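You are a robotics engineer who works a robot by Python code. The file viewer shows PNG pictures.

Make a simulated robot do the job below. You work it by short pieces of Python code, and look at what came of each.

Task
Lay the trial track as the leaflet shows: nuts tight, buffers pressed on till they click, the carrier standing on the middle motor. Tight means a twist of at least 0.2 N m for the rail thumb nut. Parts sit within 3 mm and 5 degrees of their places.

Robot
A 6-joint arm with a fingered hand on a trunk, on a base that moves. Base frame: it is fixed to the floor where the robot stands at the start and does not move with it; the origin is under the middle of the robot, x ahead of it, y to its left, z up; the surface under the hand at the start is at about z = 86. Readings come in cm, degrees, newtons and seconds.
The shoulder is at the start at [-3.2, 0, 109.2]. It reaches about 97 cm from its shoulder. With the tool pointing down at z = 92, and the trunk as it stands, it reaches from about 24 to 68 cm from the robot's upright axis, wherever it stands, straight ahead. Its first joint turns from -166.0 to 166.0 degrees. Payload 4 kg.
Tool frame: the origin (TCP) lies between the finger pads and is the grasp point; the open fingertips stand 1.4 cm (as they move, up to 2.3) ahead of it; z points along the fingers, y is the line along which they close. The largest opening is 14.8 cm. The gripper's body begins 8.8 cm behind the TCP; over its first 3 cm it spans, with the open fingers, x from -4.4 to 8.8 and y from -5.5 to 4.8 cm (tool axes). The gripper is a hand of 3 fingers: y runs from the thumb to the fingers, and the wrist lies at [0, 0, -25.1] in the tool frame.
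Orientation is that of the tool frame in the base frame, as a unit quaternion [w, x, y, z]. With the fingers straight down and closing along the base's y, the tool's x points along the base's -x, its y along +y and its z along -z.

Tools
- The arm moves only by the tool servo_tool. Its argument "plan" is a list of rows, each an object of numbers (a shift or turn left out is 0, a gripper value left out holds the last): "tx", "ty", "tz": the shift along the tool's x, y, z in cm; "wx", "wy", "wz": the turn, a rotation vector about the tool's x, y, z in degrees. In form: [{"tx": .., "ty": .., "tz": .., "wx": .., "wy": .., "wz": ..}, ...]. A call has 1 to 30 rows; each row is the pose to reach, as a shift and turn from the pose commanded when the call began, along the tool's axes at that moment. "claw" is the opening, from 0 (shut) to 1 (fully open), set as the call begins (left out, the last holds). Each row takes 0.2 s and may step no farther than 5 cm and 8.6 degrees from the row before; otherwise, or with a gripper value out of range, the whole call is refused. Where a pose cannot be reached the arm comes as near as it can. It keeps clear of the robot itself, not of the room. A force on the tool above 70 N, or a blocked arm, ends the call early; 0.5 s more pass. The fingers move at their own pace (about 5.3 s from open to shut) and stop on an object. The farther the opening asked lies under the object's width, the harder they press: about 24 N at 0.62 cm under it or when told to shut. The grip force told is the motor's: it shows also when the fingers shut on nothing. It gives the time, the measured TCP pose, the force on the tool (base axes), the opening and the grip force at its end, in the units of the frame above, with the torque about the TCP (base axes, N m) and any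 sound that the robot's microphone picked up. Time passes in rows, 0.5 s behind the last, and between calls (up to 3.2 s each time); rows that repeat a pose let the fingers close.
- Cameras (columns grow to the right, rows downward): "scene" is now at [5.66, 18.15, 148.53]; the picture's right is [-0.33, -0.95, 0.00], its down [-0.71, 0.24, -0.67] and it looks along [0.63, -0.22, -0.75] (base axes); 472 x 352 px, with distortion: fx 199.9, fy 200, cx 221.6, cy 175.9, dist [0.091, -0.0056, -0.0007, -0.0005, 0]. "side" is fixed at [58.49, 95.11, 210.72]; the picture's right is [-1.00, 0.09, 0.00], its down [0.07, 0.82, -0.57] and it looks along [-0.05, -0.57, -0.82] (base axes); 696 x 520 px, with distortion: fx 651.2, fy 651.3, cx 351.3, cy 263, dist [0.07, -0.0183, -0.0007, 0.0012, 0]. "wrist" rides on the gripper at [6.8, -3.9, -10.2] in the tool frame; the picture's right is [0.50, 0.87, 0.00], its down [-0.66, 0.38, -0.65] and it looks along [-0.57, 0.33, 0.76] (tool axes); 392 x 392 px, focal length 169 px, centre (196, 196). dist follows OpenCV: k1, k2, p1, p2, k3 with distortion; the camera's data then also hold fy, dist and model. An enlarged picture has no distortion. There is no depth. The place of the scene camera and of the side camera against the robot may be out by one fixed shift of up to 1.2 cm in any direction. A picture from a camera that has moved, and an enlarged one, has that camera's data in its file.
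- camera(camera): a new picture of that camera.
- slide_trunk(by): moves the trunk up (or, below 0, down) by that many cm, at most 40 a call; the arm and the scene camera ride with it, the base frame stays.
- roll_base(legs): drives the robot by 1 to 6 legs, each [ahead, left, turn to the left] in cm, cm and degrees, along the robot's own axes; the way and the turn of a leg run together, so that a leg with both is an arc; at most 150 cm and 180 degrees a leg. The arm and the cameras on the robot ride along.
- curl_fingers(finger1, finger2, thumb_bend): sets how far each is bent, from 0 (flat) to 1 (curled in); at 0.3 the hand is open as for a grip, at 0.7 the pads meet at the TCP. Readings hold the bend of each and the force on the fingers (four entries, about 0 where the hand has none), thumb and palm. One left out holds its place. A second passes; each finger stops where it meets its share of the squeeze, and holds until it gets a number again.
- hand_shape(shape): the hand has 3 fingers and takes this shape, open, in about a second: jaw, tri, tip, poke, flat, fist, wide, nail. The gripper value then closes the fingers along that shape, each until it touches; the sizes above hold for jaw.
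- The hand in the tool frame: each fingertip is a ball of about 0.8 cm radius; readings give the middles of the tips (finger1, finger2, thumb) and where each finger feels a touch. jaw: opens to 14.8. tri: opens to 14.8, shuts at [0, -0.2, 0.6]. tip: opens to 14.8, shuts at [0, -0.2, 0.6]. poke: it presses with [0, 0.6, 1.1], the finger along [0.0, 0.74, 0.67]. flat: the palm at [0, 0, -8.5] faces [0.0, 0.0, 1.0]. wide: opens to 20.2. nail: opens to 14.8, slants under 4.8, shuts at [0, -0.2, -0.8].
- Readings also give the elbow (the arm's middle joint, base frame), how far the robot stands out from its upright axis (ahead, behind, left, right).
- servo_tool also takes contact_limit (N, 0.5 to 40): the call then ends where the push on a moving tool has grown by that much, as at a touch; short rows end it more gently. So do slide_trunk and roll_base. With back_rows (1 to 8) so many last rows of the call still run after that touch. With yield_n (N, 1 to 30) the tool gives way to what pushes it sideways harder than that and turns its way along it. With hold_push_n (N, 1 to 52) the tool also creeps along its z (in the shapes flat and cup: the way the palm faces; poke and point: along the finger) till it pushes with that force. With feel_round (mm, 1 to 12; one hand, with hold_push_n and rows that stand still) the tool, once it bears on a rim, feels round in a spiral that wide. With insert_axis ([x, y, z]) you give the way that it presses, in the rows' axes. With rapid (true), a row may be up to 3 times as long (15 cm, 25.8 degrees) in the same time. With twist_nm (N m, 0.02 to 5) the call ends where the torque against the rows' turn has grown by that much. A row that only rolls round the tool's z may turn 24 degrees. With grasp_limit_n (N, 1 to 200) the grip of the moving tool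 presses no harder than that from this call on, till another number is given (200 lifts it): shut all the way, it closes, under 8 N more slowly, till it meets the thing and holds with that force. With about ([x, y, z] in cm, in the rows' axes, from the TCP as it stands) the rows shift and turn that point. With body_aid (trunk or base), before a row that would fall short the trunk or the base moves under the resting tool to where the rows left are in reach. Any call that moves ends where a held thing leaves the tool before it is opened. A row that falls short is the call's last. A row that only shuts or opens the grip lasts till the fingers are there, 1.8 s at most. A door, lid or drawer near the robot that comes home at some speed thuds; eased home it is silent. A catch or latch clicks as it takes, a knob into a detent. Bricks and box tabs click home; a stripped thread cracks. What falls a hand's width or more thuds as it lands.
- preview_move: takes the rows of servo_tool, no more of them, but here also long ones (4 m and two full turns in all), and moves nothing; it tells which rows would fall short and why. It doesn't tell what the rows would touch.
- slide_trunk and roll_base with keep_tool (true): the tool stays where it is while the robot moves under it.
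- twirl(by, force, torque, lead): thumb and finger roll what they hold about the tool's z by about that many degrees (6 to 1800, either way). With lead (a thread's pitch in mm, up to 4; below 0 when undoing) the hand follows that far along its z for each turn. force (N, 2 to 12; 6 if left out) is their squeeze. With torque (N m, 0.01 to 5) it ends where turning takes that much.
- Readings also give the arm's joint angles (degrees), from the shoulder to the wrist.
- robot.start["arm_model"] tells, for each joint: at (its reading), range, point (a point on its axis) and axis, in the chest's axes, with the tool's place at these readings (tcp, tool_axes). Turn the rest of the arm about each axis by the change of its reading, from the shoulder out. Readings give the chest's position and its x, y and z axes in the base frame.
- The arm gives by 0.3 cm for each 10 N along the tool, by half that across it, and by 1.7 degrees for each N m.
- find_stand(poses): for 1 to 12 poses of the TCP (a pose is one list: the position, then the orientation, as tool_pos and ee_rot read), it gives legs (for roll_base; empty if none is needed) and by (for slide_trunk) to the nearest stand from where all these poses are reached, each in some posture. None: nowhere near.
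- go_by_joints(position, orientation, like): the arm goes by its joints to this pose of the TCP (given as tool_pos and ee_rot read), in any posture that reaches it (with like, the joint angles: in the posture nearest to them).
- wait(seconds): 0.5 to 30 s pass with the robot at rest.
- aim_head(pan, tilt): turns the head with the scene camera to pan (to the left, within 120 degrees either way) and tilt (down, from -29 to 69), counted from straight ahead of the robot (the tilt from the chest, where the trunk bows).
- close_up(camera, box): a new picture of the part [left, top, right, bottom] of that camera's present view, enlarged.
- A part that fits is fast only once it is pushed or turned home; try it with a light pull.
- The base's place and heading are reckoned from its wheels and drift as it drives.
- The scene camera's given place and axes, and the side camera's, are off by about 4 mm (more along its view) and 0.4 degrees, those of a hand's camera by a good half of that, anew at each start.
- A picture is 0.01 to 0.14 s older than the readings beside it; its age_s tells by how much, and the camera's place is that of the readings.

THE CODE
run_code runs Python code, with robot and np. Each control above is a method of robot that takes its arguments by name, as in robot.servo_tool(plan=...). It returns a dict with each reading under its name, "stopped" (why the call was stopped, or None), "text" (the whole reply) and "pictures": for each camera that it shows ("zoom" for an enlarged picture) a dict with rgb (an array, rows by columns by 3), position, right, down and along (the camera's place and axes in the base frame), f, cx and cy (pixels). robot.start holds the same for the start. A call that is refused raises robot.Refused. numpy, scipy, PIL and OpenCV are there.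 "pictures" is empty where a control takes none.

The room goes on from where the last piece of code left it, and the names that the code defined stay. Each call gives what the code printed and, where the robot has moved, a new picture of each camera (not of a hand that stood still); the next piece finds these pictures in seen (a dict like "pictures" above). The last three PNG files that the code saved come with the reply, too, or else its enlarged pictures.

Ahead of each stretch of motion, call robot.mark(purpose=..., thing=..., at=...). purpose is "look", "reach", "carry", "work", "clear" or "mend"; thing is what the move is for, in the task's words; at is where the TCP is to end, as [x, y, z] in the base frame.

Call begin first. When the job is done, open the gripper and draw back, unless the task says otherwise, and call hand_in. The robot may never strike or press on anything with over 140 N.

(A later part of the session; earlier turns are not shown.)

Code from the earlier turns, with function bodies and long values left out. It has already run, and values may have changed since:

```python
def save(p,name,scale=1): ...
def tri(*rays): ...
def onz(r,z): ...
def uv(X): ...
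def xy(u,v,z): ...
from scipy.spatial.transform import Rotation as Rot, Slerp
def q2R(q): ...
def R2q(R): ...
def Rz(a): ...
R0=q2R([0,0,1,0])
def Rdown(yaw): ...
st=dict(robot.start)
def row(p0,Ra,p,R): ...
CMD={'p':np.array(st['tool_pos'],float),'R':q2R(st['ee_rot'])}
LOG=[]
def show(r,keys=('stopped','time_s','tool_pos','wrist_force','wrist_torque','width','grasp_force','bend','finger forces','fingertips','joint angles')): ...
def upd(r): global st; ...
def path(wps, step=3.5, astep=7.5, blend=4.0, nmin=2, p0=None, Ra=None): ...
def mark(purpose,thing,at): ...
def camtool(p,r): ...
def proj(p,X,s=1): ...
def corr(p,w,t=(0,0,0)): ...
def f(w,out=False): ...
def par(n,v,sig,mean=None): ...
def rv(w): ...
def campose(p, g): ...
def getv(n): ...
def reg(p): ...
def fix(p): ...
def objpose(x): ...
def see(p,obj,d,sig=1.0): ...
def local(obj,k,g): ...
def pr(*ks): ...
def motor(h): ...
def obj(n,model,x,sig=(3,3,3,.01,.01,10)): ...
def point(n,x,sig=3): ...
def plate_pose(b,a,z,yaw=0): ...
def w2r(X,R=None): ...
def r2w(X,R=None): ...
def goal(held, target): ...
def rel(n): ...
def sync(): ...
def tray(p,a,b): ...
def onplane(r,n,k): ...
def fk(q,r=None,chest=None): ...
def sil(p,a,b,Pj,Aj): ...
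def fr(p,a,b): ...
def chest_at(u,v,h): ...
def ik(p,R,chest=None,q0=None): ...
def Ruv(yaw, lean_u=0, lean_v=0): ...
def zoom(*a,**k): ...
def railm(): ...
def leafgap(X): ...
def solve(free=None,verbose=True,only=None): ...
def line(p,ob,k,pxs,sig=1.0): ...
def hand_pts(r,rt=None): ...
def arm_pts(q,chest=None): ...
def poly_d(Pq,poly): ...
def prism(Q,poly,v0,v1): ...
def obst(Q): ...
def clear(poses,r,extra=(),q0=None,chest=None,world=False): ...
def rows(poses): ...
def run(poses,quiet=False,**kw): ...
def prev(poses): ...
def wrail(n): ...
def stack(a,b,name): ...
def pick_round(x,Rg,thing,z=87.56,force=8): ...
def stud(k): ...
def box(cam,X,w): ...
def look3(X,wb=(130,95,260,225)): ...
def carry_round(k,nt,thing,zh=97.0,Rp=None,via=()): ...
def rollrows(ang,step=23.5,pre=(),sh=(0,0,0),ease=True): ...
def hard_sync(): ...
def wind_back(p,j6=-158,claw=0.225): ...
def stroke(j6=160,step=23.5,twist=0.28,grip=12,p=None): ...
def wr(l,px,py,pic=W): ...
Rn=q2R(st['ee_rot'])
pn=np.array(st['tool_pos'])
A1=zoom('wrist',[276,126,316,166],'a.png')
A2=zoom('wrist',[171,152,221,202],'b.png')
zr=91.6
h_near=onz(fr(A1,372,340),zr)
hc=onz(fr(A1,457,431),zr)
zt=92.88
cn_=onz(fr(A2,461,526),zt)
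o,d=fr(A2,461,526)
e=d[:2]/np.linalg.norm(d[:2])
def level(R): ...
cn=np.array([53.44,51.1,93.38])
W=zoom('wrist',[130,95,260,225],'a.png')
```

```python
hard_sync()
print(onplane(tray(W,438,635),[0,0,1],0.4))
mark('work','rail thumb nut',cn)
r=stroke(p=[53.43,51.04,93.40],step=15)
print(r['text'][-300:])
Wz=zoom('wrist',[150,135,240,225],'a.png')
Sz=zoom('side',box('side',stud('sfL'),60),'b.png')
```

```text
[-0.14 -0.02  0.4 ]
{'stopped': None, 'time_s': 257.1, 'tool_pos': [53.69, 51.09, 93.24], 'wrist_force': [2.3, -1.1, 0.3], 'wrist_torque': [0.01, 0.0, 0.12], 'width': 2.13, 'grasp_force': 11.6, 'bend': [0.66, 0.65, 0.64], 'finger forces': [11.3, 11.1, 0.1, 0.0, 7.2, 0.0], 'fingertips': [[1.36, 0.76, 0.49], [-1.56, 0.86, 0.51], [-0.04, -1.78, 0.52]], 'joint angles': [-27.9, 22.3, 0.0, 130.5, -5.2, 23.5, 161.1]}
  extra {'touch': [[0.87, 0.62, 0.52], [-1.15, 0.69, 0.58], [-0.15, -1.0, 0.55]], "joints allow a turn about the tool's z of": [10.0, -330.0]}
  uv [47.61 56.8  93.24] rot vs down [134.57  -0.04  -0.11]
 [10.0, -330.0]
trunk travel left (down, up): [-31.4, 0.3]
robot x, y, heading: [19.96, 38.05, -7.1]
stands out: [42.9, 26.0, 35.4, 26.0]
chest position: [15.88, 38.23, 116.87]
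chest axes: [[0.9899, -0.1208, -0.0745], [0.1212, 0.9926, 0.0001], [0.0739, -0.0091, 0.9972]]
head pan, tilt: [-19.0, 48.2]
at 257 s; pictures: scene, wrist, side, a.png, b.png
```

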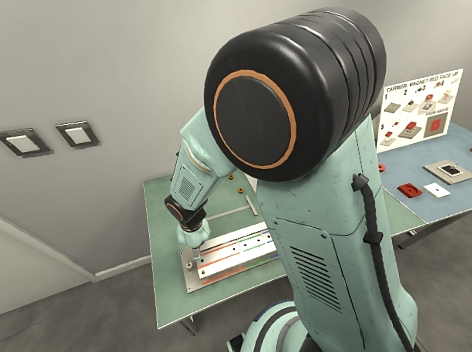

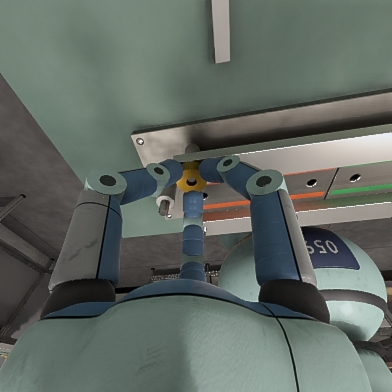

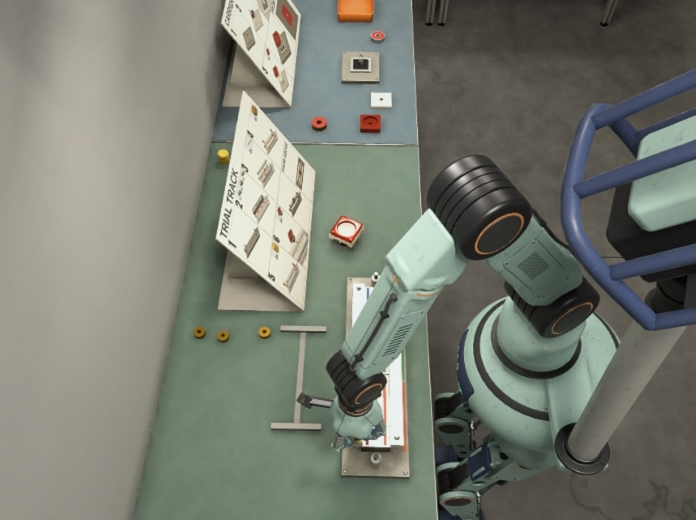

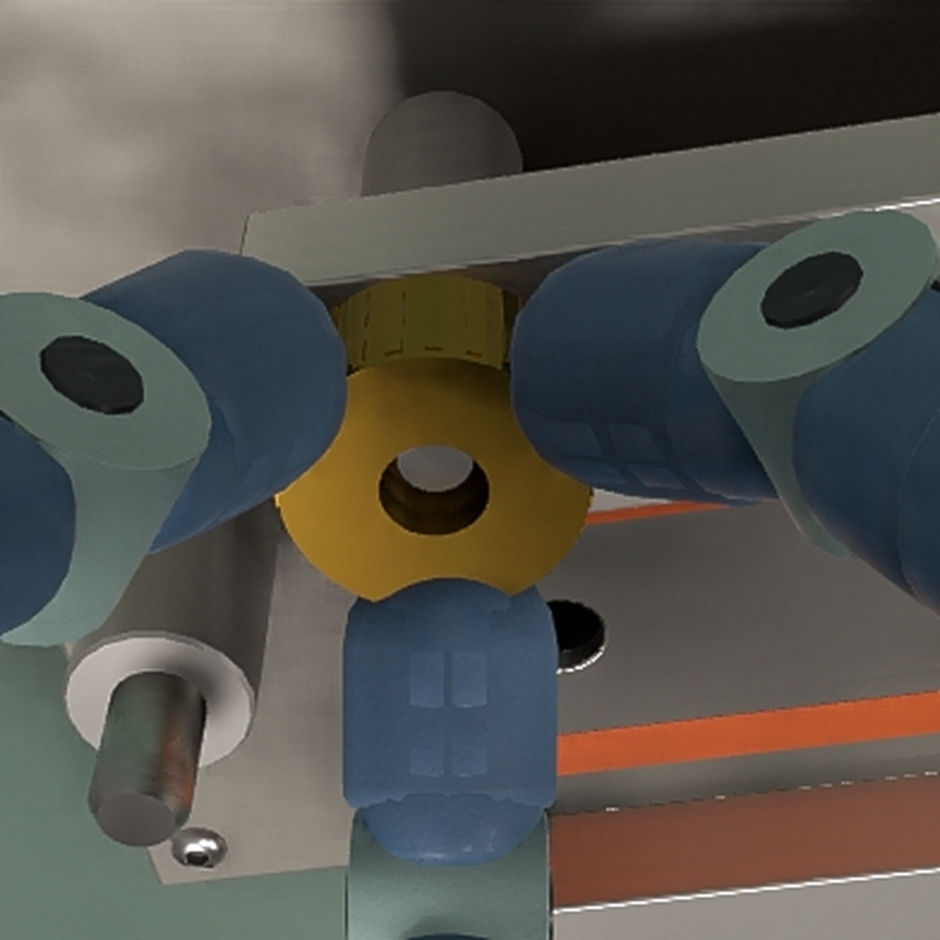

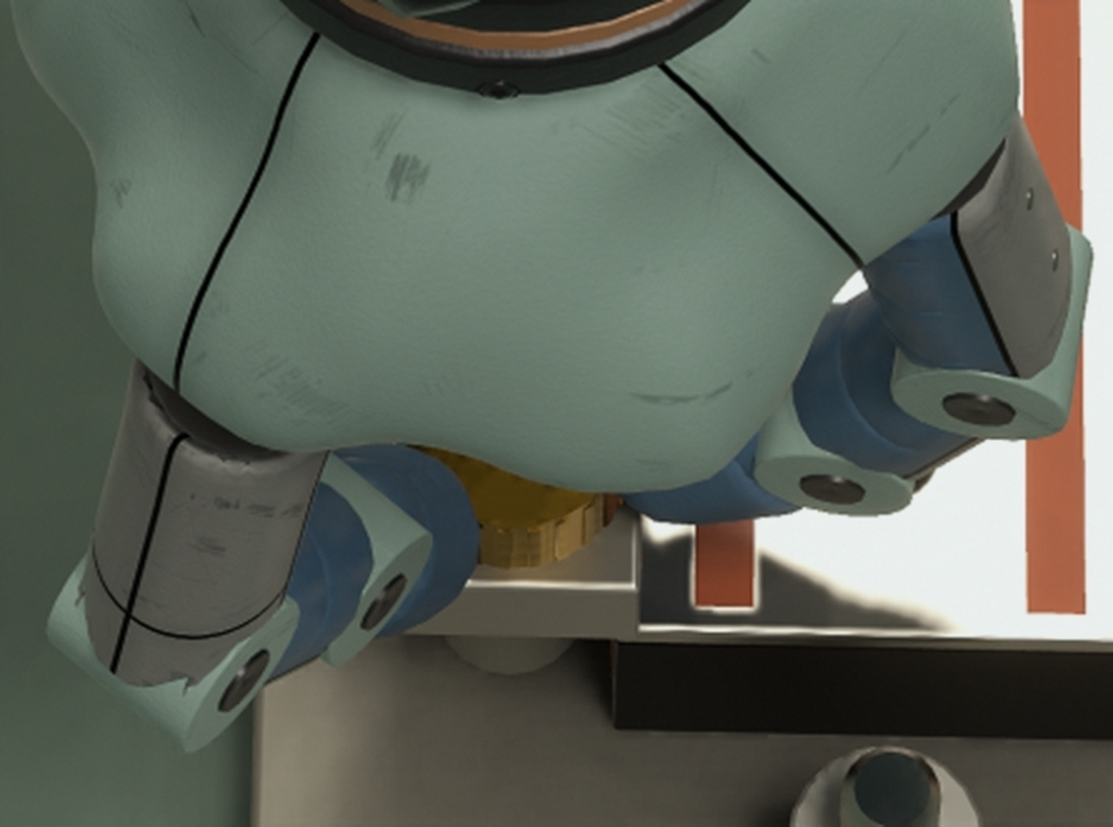

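```python
r=wind_back(CMD['p'],j6=20,claw=0.215)
r=stroke(step=6,twist=0.3,grip=16)
print(r['text'][:400])
Wz=zoom('wrist',[150,135,240,225],'a.png')
Sz=zoom('side',box('side',stud('sfL'),60),'b.png')
```

```text
{'stopped': None, 'time_s': 260.1, 'tool_pos': [53.38, 51.01, 93.49], 'wrist_force': [0.8, 0.3, -0.5], 'wrist_torque': [-0.01, -0.02, 0.04], 'width': 3.27, 'grasp_force': 0.0, 'bend': [0.62, 0.61, 0.61], 'finger forces': [0.0, 0.1, 0.0, 0.0, 0.0, 0.1], 'fingertips': [[2.02, 1.2, 0.58], [-2.04, 1.21, 0.57], [-0.04, -2.29, 0.51]], 'joint angles': [-27.8, 22.0, 0.0, 130.8, -4.7, 23.4, 19.4]}
  extra {"joints allow a turn about the tool's z of": [150.0, -190.0]}
  uv [47.31 56.68 93.49] rot vs down [-84.25   0.08  -0.08]
{'stopped': None, 'time_s': 268.3, 'tool_pos': [53.56, 51.11, 93.75], 'wrist_force': [1.0, 1.2, 11.2], 'wrist_torque': [0.17, -0.21, 0.25], 'width': 1.7, 'grasp_force': 16.0, 'bend': [0.69, 0.71, 0.66], 'finger forces': [13.3, 13.1, 0.0, 0.0, 29.4, 0.1], 'fingertips': [[1.41, -0.35, 0.28], [0.12, 1.61, 0.1], [0.07, -1.09, 0.33]], 'joint angles': [-27.9, 21.5, 0.0, 130.6, -4.8, 24.0, 159.8]}
  extra {'touch': [[1.11, -0.08, 1.21], [0.26, 1.26, 0.95], [0.09, -1.15, 1.03]], "joints allow a turn about the tool's z of": [10.0, -330.0]}
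  uv [47.48 56.8  93.75] rot vs down [135.44   0.17  -0.19]
time_s: 268.3
tool_pos: [53.56, 51.11, 93.75]
ee_rot: [-0.002, 0.925, -0.379, 0.001]
wrist_force: [1.0, 1.2, 11.2]
wrist_torque: [0.17, -0.21, 0.25]
width: 1.7
grasp_force: 16.0
shape: tip
bend: [0.69, 0.71, 0.66]
finger forces: [13.3, 13.1, 0.0, 0.0, 29.4, 0.1]
fingertips: [[1.41, -0.35, 0.28], [0.12, 1.61, 0.1], [0.07, -1.09, 0.33]]
touch: [[1.11, -0.08, 1.21], [0.26, 1.26, 0.95], [0.09, -1.15,
at 268 s; pictures: scene, wrist, side, a.png, b.png
```

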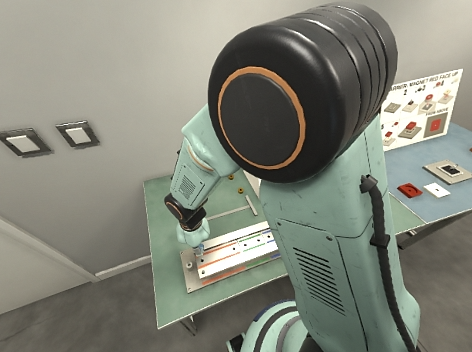

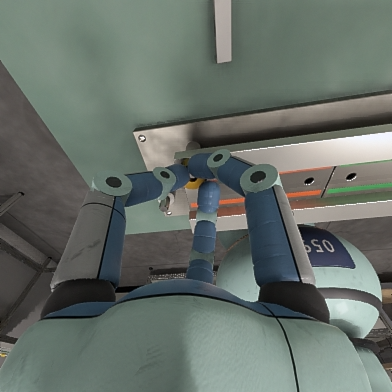

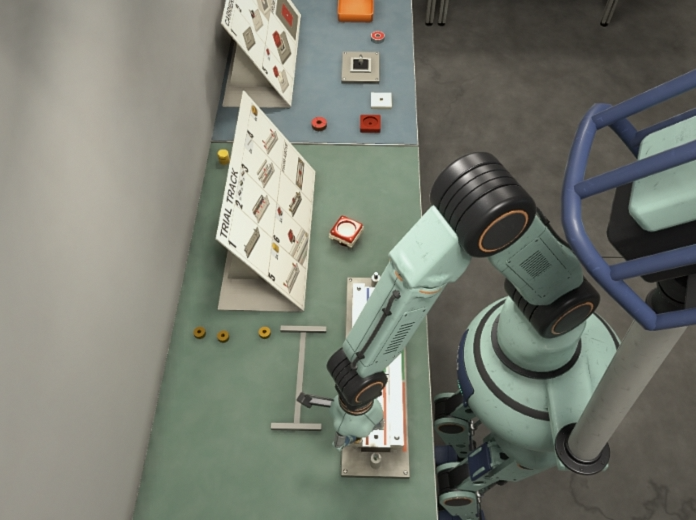

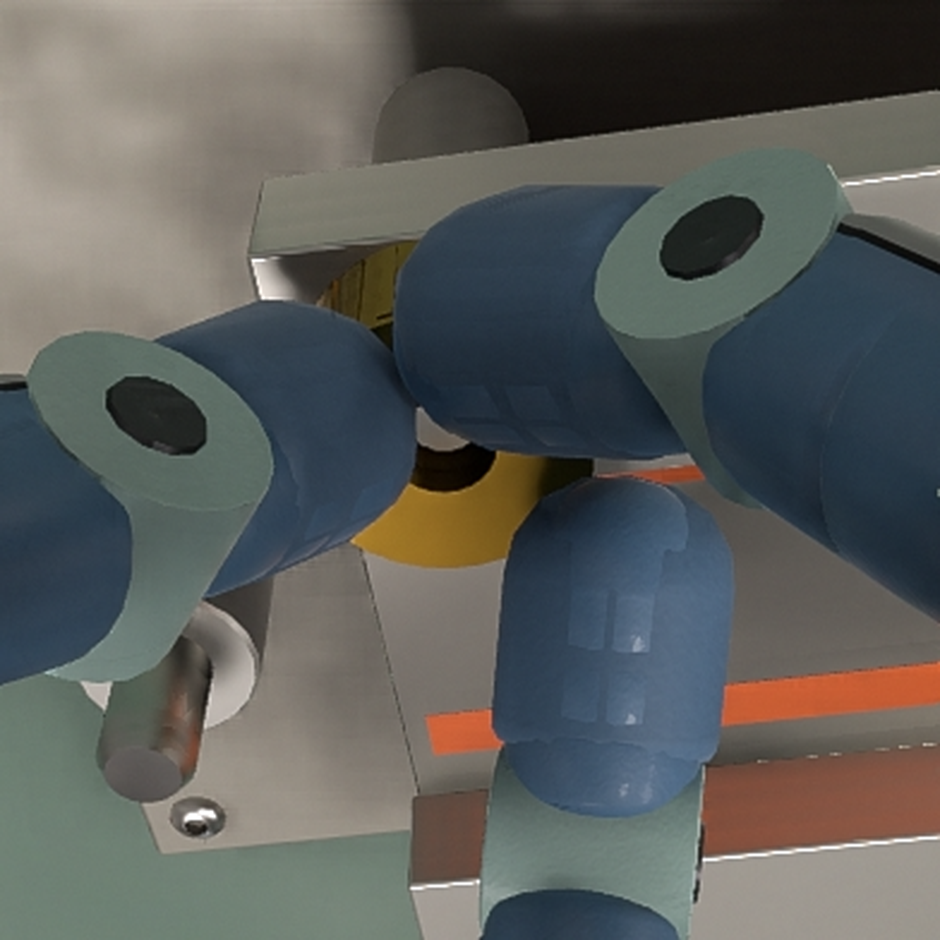

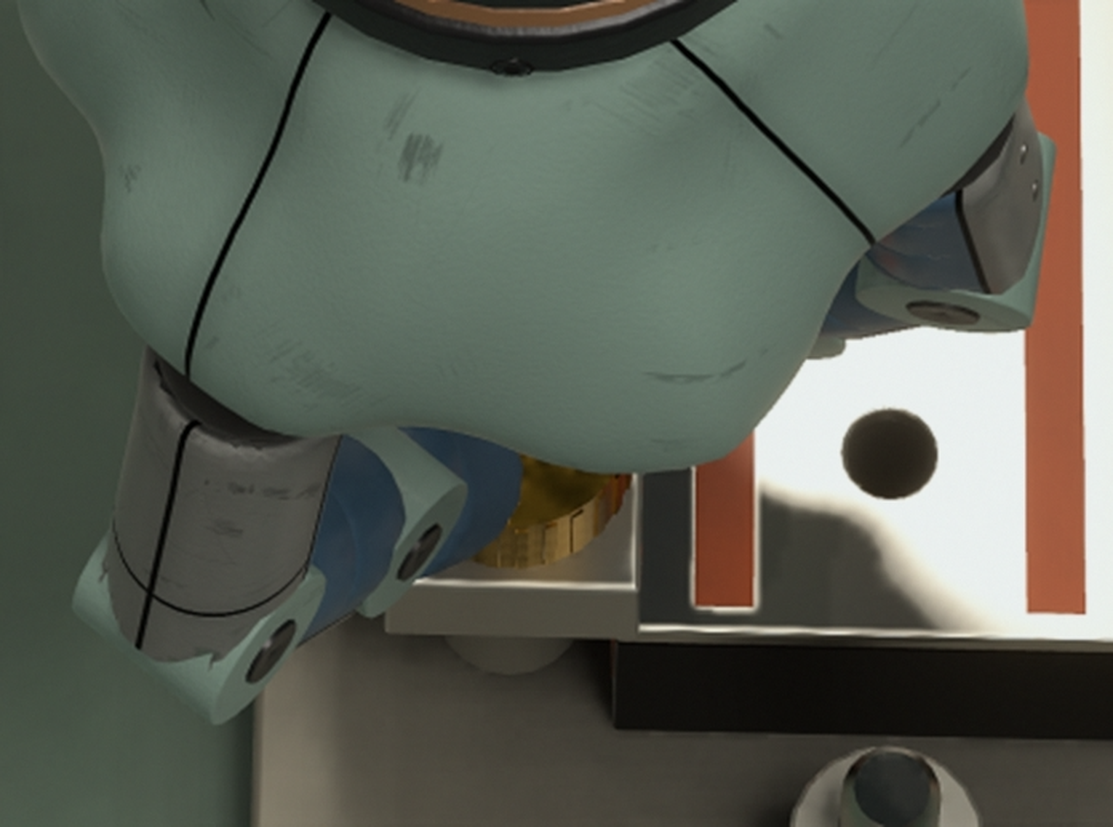

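```python
tq=[]
for i in range(6):
    q_=robot.camera(camera='wrist'); tq.append((q_.get('time_s'),q_.get('wrist_torque'),q_.get('wrist_force')))
for t_ in tq: print(t_)
print([l['wrist_torque'][2] for l in LOG if l.get('grasp_force',1)<0.5])
```

```text
(None, None, None)
(None, None, None)
(None, None, None)
(None, None, None)
(None, None, None)
(None, None, None)
[-0.03, 0.0, -0.03, -0.01, 0.03, 0.01, 0.0, 0.01, -0.02, -0.01, -0.01, -0.01, 0.01, -0.04, 0.0, 0.01, -0.02, 0.02, -0.05, 0.0, 0.02, 0.02, 0.0, 0.03, 0.01, 0.0, 0.0, -0.01, 0.0, 0.03, 0.02, -0.04, 0.04]
at 268 s; pictures: none, as the robot has not moved
```

```python
mark('work','rail thumb nut',[53.44,51.09,93.2])
r=wind_back(CMD['p']+[0.06,0.08,-0.27],j6=120,claw=0.215)
W=zoom('wrist',[130,95,260,225],'a.png')
Wz=zoom('wrist',[161,150,221,210],'b.png')
Sz=zoom('side',box('side',stud('sfL'),60),'c.png')
```

```text
{'stopped': None, 'time_s': 271.2, 'tool_pos': [53.56, 51.11, 93.13], 'wrist_force': [-1.3, -0.5, -0.6], 'wrist_torque': [-0.03, 0.0, 0.01], 'width': 3.22, 'grasp_force': 0.1, 'bend': [0.61, 0.61, 0.62], 'finger forces': [0.0, 0.0, 0.0, 0.0, 0.0, 0.0], 'fingertips': [[2.08, 1.24, 0.61], [-2.04, 1.22, 0.62], [0.06, -2.41, 0.59]], 'joint angles': [-28.0, 22.7, 0.0, 130.4, -5.1, 23.3, 120.9]}
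  extra {"joints allow a turn about the tool's z of": [50.0, -290.0]}
  uv [47.48 56.8  93.13] rot vs down [174.96   0.11  -0.01]
at 271 s; pictures: scene, wrist, side, a.png, b.png, c.png
```

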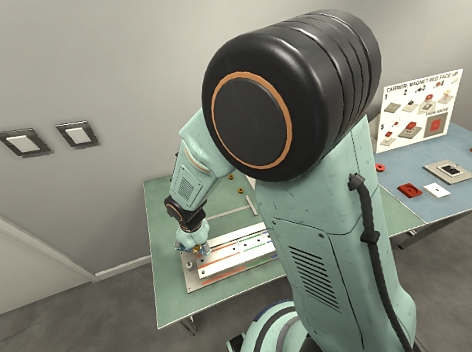

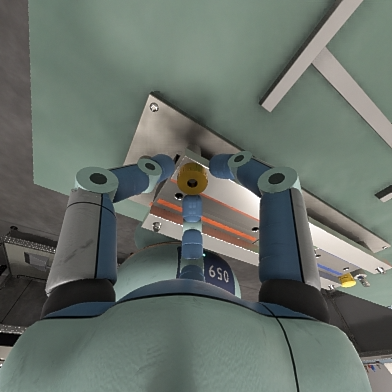

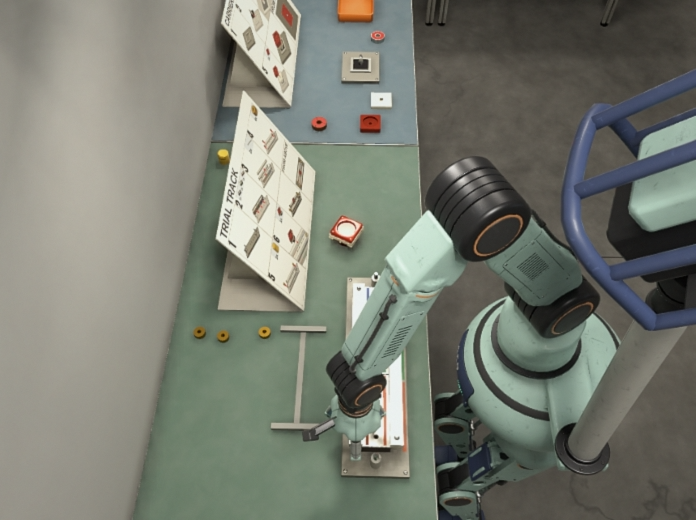

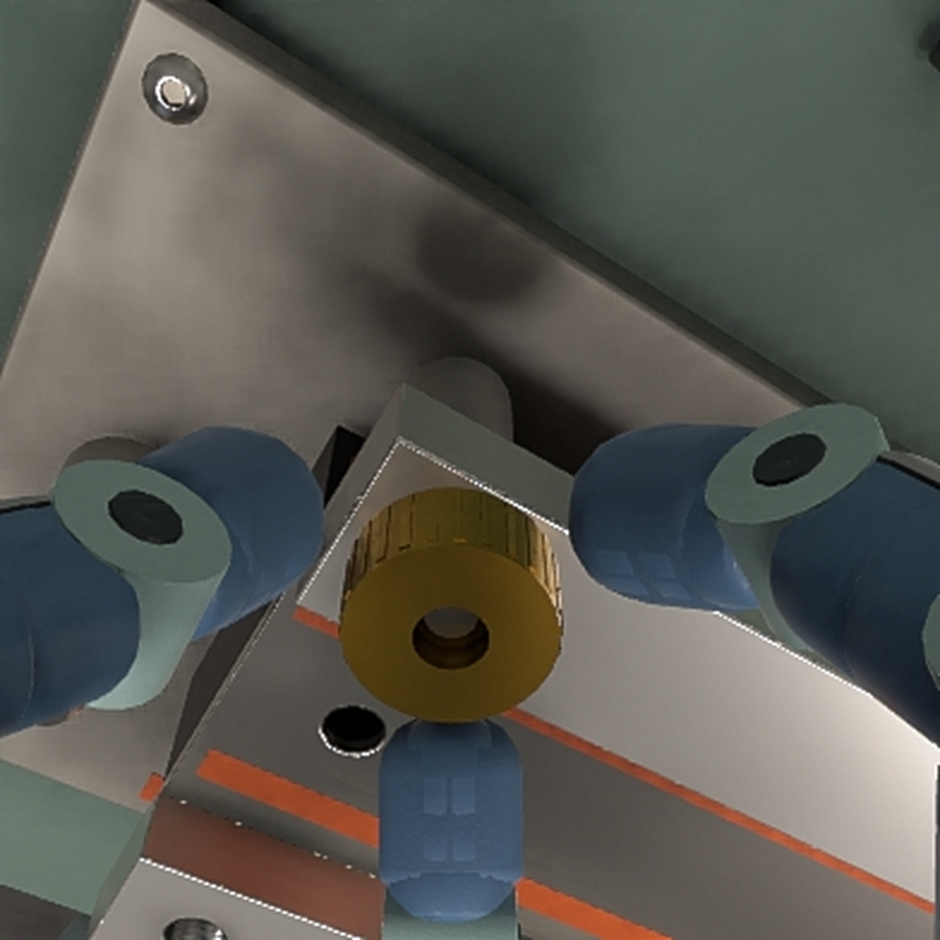

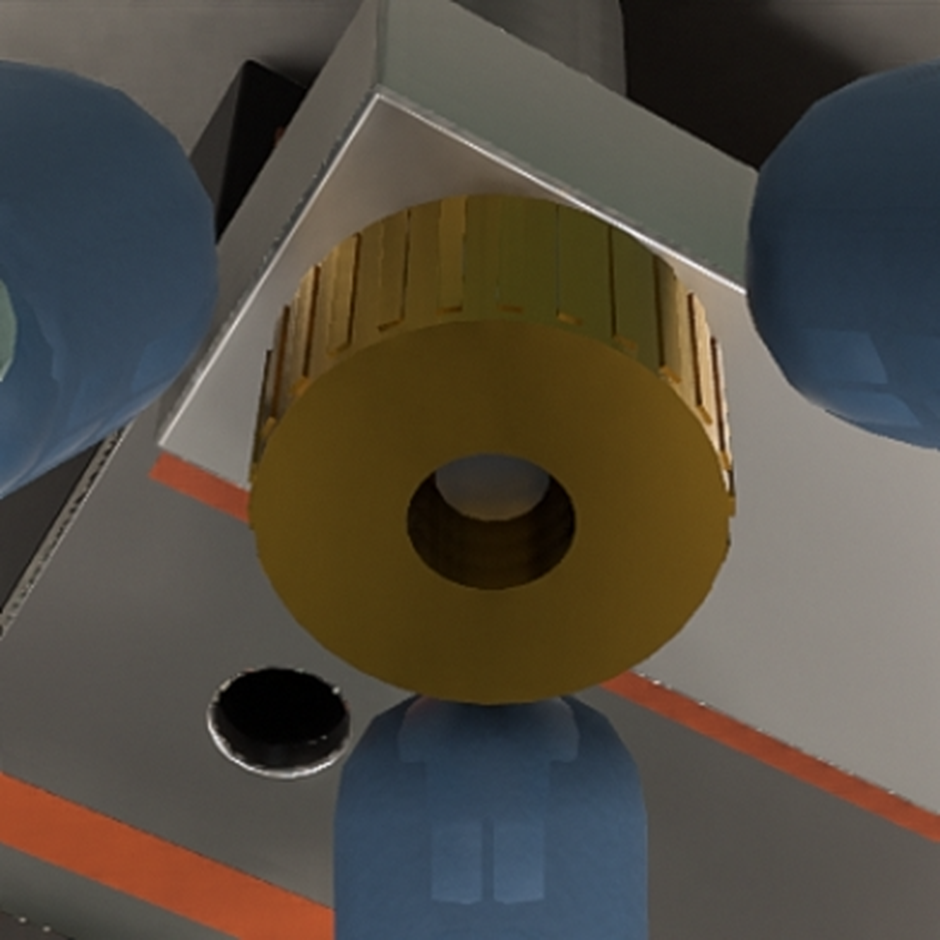

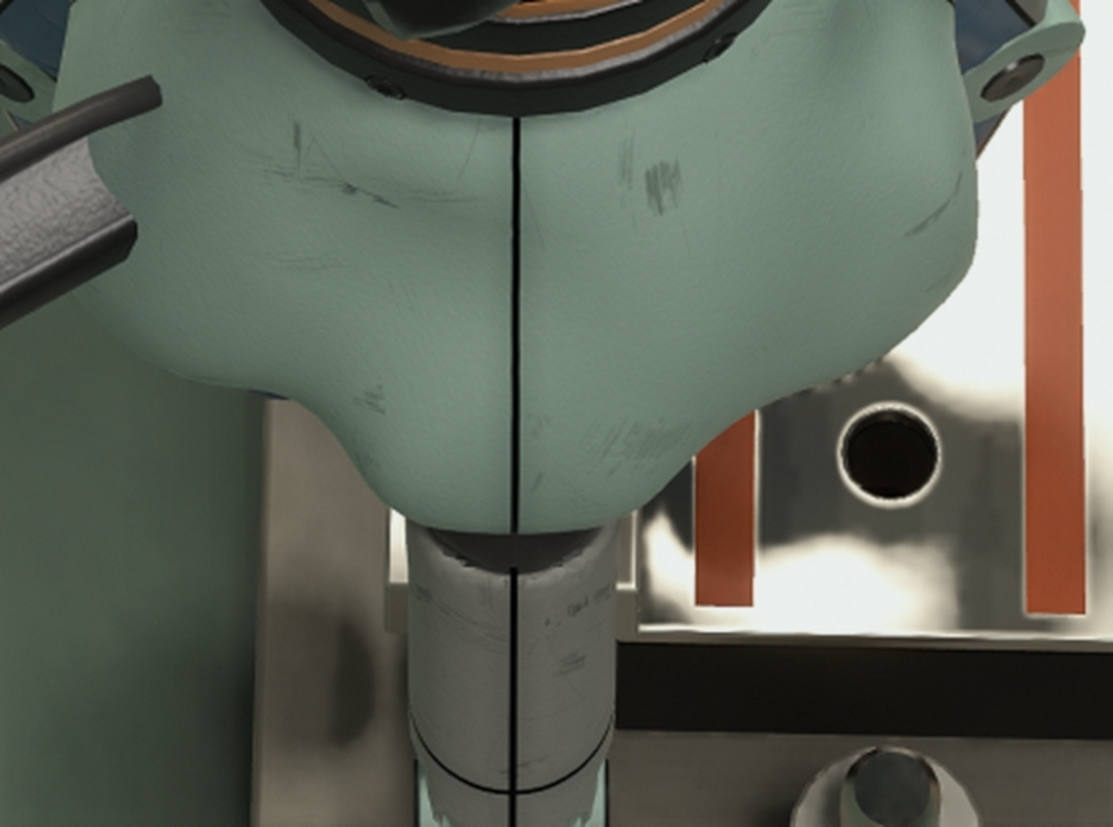

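```python
r=stroke(j6=st['joint angles'][-1]+18,step=3,twist=0.3,grip=16)
Wz2=zoom('wrist',[161,150,221,210],'b.png')
```

```text
{'stopped': None, 'time_s': 274.6, 'tool_pos': [53.56, 51.1, 93.12], 'wrist_force': [3.5, 0.6, 0.5], 'wrist_torque': [0.05, -0.02, 0.17], 'width': 1.81, 'grasp_force': 16.0, 'bend': [0.66, 0.65, 0.65], 'finger forces': [14.6, 14.6, 0.0, 0.1, 14.0, 0.0], 'fingertips': [[1.57, 0.58, 0.5], [-1.33, 1.02, 0.55], [0.0, -1.52, 0.6]], 'joint angles': [-28.0, 22.7, 0.0, 130.4, -5.1, 23.3, 138.7]}
  extra {'touch': [[0.99, 0.52, 0.47], [-1.03, 0.84, 0.48], [-0.1, -1.13, 0.62]], "joints allow a turn about the tool's z of": [30.0, -310.0]}
  uv [47.48 56.79 93.12] rot vs down [156.93   0.02   0.11]
at 275 s; pictures: scene, wrist, side, b.png
```

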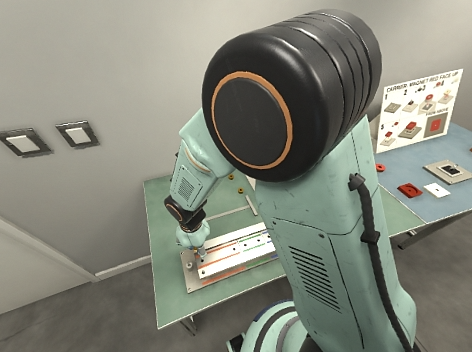

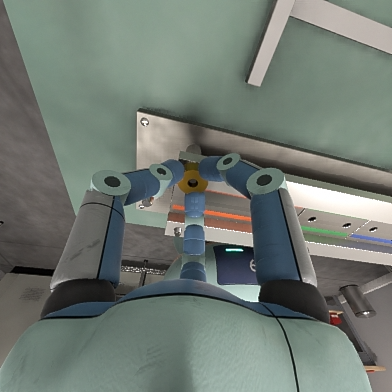

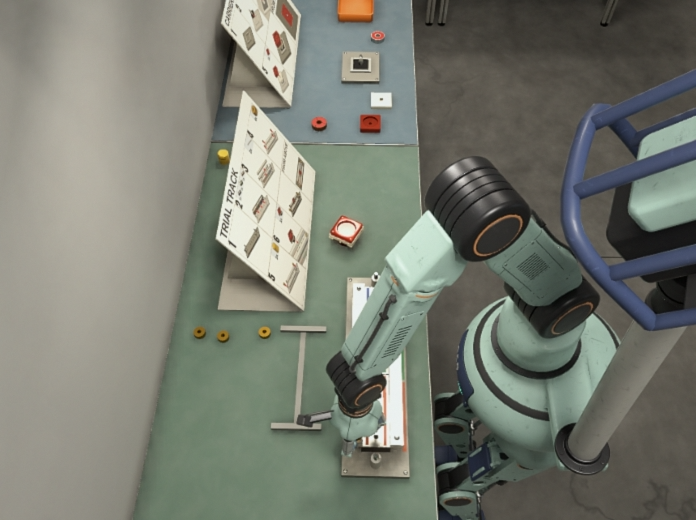

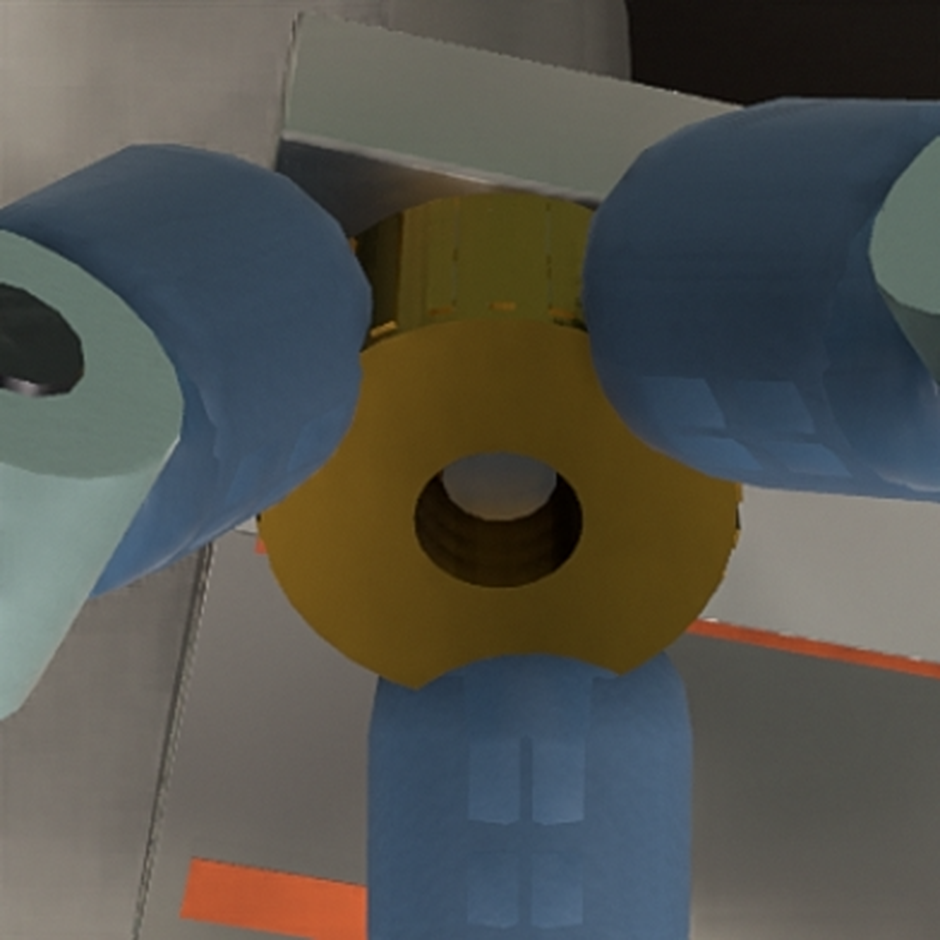

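```python
r=stroke(j6=162,step=3,twist=0.15,grip=22)
Wz3=zoom('wrist',[161,150,221,210],'b.png')
```

```text
{'stopped': 'stopped in row 5: the torque grew by the amount asked; the commanded pose is now the measured one', 'time_s': 276.3, 'tool_pos': [53.64, 51.19, 93.02], 'wrist_force': [2.0, -1.7, 0.2], 'wrist_torque': [0.01, 0.02, 0.3], 'width': 1.82, 'grasp_force': 22.1, 'bend': [0.67, 0.65, 0.66], 'finger forces': [21.7, 24.7, 0.0, 0.1, 20.2, 0.0], 'fingertips': [[1.48, 0.53, 0.54], [-1.49, 1.02, 0.46], [0.06, -1.46, 0.52]], 'joint angles': [-28.0, 22.7, 0.0, 130.4, -5.4, 23.1, 149.3]}
  extra {'touch': [[1.03, 0.47, 0.48], [-1.07, 0.83, 0.51], [0.03, -0.94, 0.6]], "joints allow a turn about the tool's z of": [20.0, -320.0], 'stopped in row 5': 'the torque grew by the amount asked; the commanded pose is now the measured one'}
  uv [47.55 56.89 93.02] rot vs down [146.65  -0.07  -0.22]
at 276 s; pictures: scene, wrist, side, b.png
```

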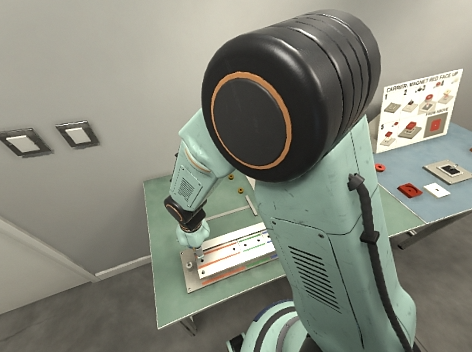

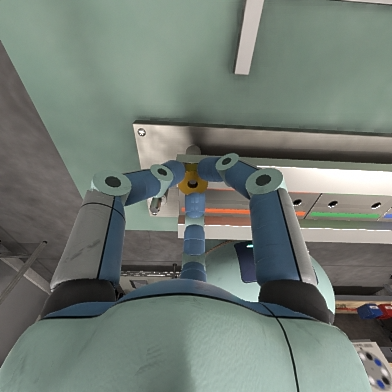

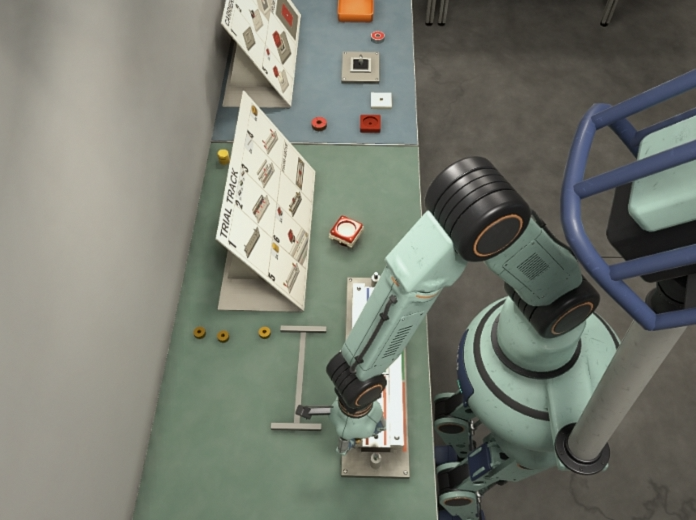

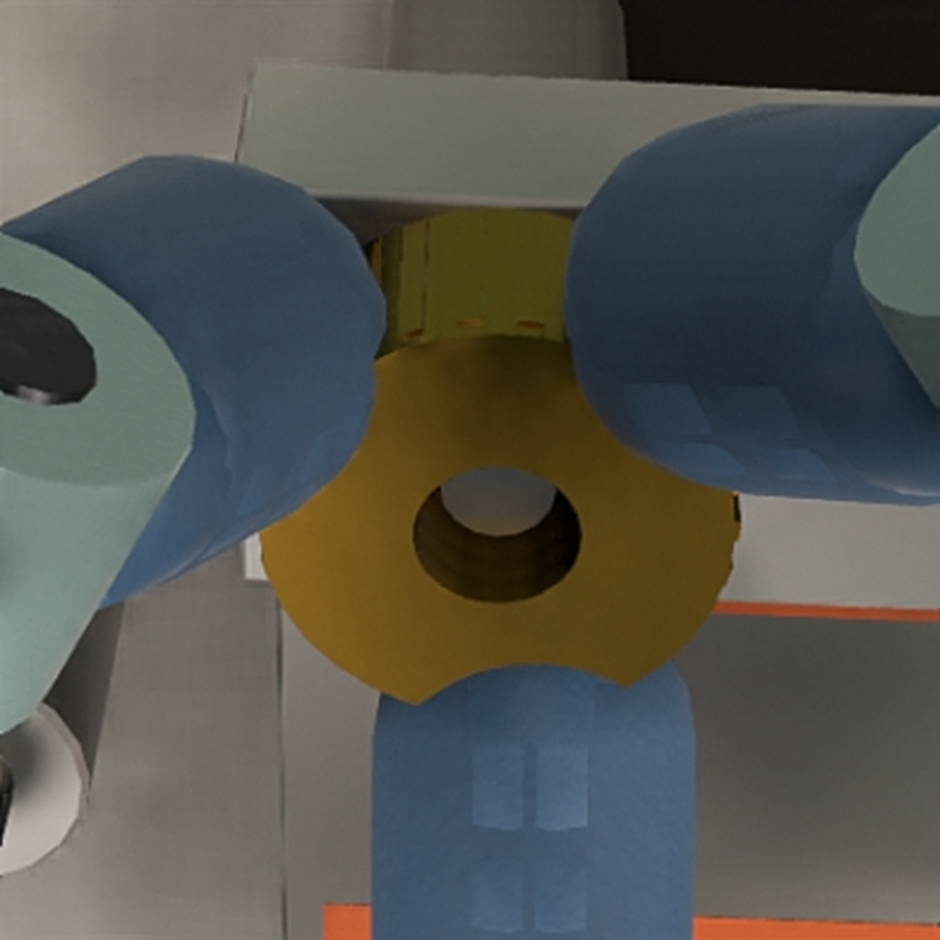

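```python
for nme in ('n3','n2','n1'):
    xn=w2r(objpose(getv(nme))[0]); print(nme,uv(r2w(xn)),xn)
    for yaw in (-150,-120,-90,-60,-30,0):
        Rg=Ruv(yaw); b_,qs=clear([(np.r_[xn[:2],z],Rg) for z in (87.5,90,93,96)],3.1)
        print('  ',yaw,b_,qs[0])
```

```text
n3 [67.54 32.69 87.17] [70.63 24.38 87.17]
   -150 {'leaf': (-0.2, 'knuckle', 2), 'prop': (7.96, 'knuckle', 0), 'foot': (2.21, 'finger', 0), 'wall': (15.13, 'knuckle', 0), 'leaf2': (65.93, 'knuckle', 0)} [ 7.61 44.19  0.   96.47  0.97 35.12 51.1 ]
   -120 {'leaf': (-0.84, 'finger', 3), 'prop': (7.46, 'knuckle', 2), 'foot': (1.81, 'finger', 0), 'wall': (15.68, 'knuckle', 3), 'leaf2': (65.3, 'knuckle', 0)} [ 7.61 44.18  0.   96.48  0.97 35.12 21.1 ]
   -90 {'leaf': (0.99, 'body', 1), 'prop': (8.0, 'knuckle', 0), 'foot': (2.24, 'finger', 0), 'wall': (16.96, 'body', 0), 'leaf2': (65.81, 'knuckle', 0)} [ 7.61 44.18  0.   96.49  0.97 35.11 -8.9 ]
   -60 {'leaf': (0.99, 'body', 1), 'prop': (9.29, 'body', 1), 'foot': (3.37, 'finger', 0), 'wall': (15.64, 'knuckle', 3), 'leaf2': (67.27, 'body', 0)} [  7.61  44.18   0.    96.49   0.97  35.11 -38.9 ]
   -30 {'leaf': (-0.2, 'knuckle', 2), 'prop': (7.96, 'knuckle', 0), 'foot': (2.21, 'finger', 0), 'wall': (15.13, 'knuckle', 0), 'leaf2': (65.93, 'knuckle', 0)} [  7.61  44.18   0.    96.5    0.97  35.11 -68.9 ]
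   0 {'leaf': (-0.84, 'finger', 3), 'prop': (7.46, 'knuckle', 2), 'foot': (1.81, 'finger', 0), 'wall': (15.68, 'knuckle', 3), 'leaf2': (65.3, 'knuckle', 0)} [  7.62  44.18   0.    96.5    0.97  35.1  261.1 ]
n2 [76.39 33.83 87.17] [79.55 24.45 87.17]
   -150 {'leaf': (2.85, 'body', 1), 'prop': (9.11, 'knuckle', 0), 'foot': (3.29, 'finger', 0), 'wall': (6.29, 'knuckle', 3), 'leaf2': (66.91, 'knuckle', 0)} [ 5.49 54.41  0.   73.37  0.54 47.98 53.65]
   -120 {'leaf': (2.85, 'body', 1), 'prop': (8.61, 'knuckle', 0), 'foot': (2.87, 'finger', 0), 'wall': (6.83, 'knuckle', 0), 'leaf2': (66.41, 'knuckle', 3)} [ 5.49 54.4   0.   73.38  0.54 47.98 23.66]
   -90 {'leaf': (2.85, 'body', 1), 'prop': (9.53, 'knuckle', 0), 'foot': (3.32, 'finger', 0), 'wall': (8.11, 'body', 0), 'leaf2': (66.95, 'knuckle', 0)} [ 5.49 54.4   0.   73.38  0.54 47.97 -6.34]
   -60 {'leaf': (2.85, 'body', 1), 'prop': (10.58, 'body', 0), 'foot': (4.48, 'finger', 0), 'wall': (6.79, 'knuckle', 0), 'leaf2': (68.23, 'body', 0)} [  5.49  54.4    0.    73.39   0.54  47.97 -36.34]
   -30 {'leaf': (2.85, 'body', 1), 'prop': (9.11, 'knuckle', 0), 'foot': (3.29, 'finger', 0), 'wall': (6.29, 'knuckle', 3), 'leaf2': (66.91, 'knuckle', 0)} [  5.49  54.39   0.    73.4    0.54  47.97 -66.35]
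   0 {'leaf': (1.16, 'cam', 0), 'prop': (8.61, 'knuckle', 0), 'foot': (2.87, 'finger', 0), 'wall': (6.83, 'knuckle', 0), 'leaf2': (66.41, 'knuckle', 3)} [  5.49  54.39   0.    73.4    0.54  47.97 263.65]
n1 [81.6  33.03 87.18] [84.63 23.03 87.18]
   -150 {'leaf': (3.76, 'forearm', 0), 'prop': (8.82, 'knuckle', 0), 'foot': (2.75, 'finger', 0), 'wall': (1.08, 'knuckle', 3), 'leaf2': (66.11, 'knuckle', 0)} [ 5.74 63.2   0.   54.27  0.49 58.29 53.51]
   -120 {'leaf': (3.76, 'forearm', 0), 'prop': (9.13, 'knuckle', 0), 'foot': (3.32, 'finger', 0), 'wall': (1.62, 'knuckle', 0), 'leaf2': (65.61, 'knuckle', 3)} [ 5.74 63.2   0.   54.28  0.49 58.29 23.51]
   -90 {'leaf': (3.76, 'forearm', 0), 'prop': (11.19, 'body', 0), 'foot': (4.81, 'finger', 0), 'wall': (2.9, 'body', 0), 'leaf2': (66.15, 'knuckle', 0)} [ 5.74 63.19  0.   54.29  0.49 58.28 -6.49]
   -60 {'leaf': (3.76, 'forearm', 0), 'prop': (10.25, 'knuckle', 0), 'foot': (3.71, 'finger', 0), 'wall': (1.58, 'knuckle', 0), 'leaf2': (67.43, 'body', 0)} [  5.74  63.19   0.    54.3    0.49  58.28 -36.49]
   -30 {'leaf': (3.76, 'forearm', 0), 'prop': (8.82, 'knuckle', 0), 'foot': (2.75, 'finger', 0), 'wall': (1.08, 'knuckle', 3), 'leaf2': (66.11, 'knuckle', 0)} [  5.74  63.18   0.    54.31   0.49  58.27 -66.49]
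   0 {'leaf': (0.36, 'cam', 3), 'prop': (8.66, 'cam', 0), 'foot': (3.32, 'finger', 0), 'wall': (1.62, 'knuckle', 0), 'leaf2': (65.61, 'knuckle', 3)} [  5.74  63.18   0.    54.31   0.49  58.27 263.5 ]
at 276 s; pictures: none, as the robot has not moved
```

```python
def to_nut(nme,yaw,via,zh=91.0):
    xn=w2r(objpose(getv(nme))[0]); Rg=Ruv(yaw); p0=CMD['p'].copy()
    y0=Rot.from_matrix(CMD['R']@R0.T).as_euler('zxy',degrees=True)[0]+6.45
    qg,_=ik(np.r_[xn[:2],zh],Rg,q0=[0,40,0,100,0,35,-90-yaw]); q0=st['joint angles']
    dy=-((qg[6]+qg[0])-(q0[6]+q0[0])); dy+=((yaw-y0-dy+180)%360-180)
    wps=[(np.r_[p0[:2],96.5],Ruv(y0+np.sign(dy)*5))]+[(w2r(xy(*v_)),Ruv(y0+dy*f_)) for v_,f_ in via]+[(np.r_[xn[:2],zh],Rg)]
    ps=path(wps,step=3.5,astep=8.3,blend=3.0)
    b_,qs=clear(ps,3.1); print(dy,len(ps),b_,qs[-1]); print(prev(ps))
    return ps,xn,Rg
hard_sync()
ps,xn,Rg=to_nut('n3',-60,[((63,38,95),0.9)])
print(np.round([uv(r2w(p)) for p,_ in ps],1))
```

```text
146.9044618712605 21 {'leaf': (0.99, 'body', 20), 'prop': (9.29, 'body', 20), 'foot': (4.98, 'finger', 20), 'wall': (15.64, 'knuckle', 20), 'leaf2': (67.42, 'body', 20)} [  7.65  40.27   0.    96.85   0.9   38.65 -38.84]
every row is in reach
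[[47.4 57.3 94.3]
 [47.7 57.  96.3]
 [48.6 55.8 96.4]
 [49.6 54.6 96.3]
 [50.6 53.4 96.2]
 [51.6 52.1 96.1]
 [52.6 50.9 96. ]
 [53.6 49.7 95.9]
 [54.6 48.4 95.8]
 [55.6 47.2 95.7]
 [56.5 46.  95.6]
 [57.5 44.8 95.5]
 [58.5 43.5 95.4]
 [59.5 42.3 95.3]
 [60.5 41.1 95.2]
 [61.5 39.8 95.1]
 [62.5 38.6 95. ]
 [64.  36.8 94.1]
 [65.9 34.6 92.4]
 [67.1 33.2 91.4]
 [67.5 32.7 91. ]]
at 276 s; pictures: scene, wrist, side
```

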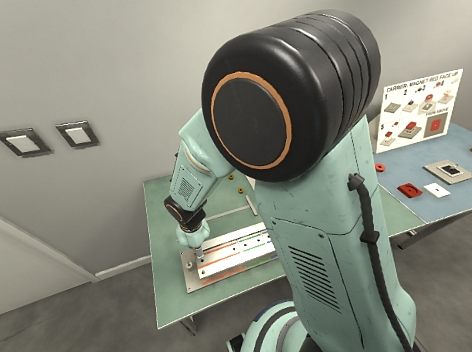

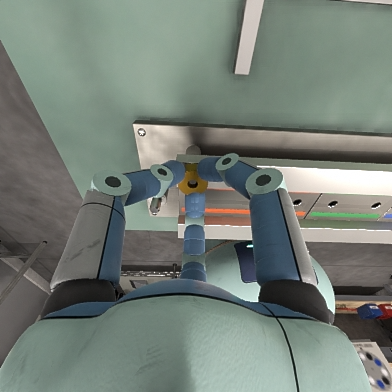

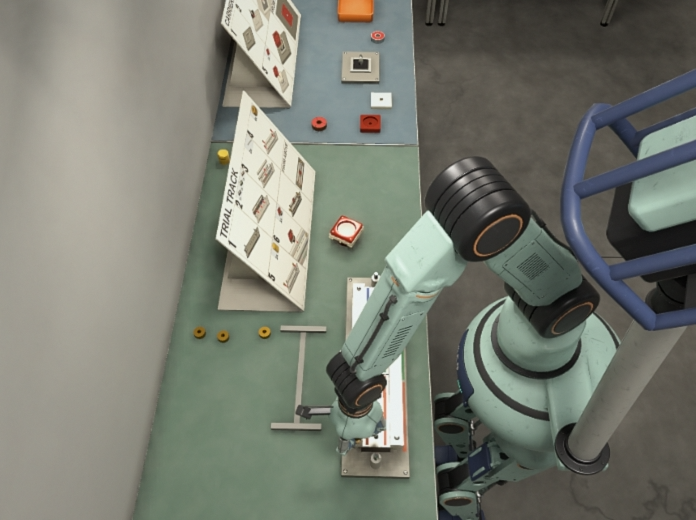

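```python
mark('reach','rail thumb nut',np.r_[xn[:2],87.5])
r=run([(CMD['p'],CMD['R'])]+ps,claw=0.30); sync()
W,S,C=look3(r2w(xn))
print(proj(fix(W),r2w(xn),2.4))
```

```text
{'stopped': None, 'time_s': 282.6, 'tool_pos': [70.31, 24.29, 91.0], 'wrist_force': [-0.3, 0.5, 0.3], 'wrist_torque': [0.0, -0.01, 0.0], 'width': 4.5, 'grasp_force': 0.0, 'bend': [0.58, 0.58, 0.58], 'finger forces': [0.1, 0.1, 0.0, 0.0, 0.1, 0.0], 'fingertips': [[2.53, 1.42, 0.5], [-2.6, 1.5, 0.64], [-0.02, -3.02, 0.59]], 'joint angles': [8.0, 40.2, 0.0, 97.0, 0.8, 38.9, -38.5]}
  extra {"joints allow a turn about the tool's z of": [210.0, -130.0]}
  uv [67.14 32.03 91.  ] rot vs down [-67.    -0.06   0.32]
[471.27 487.73]
at 283 s; pictures: scene, wrist, side, a.png, b.png, c.png
```

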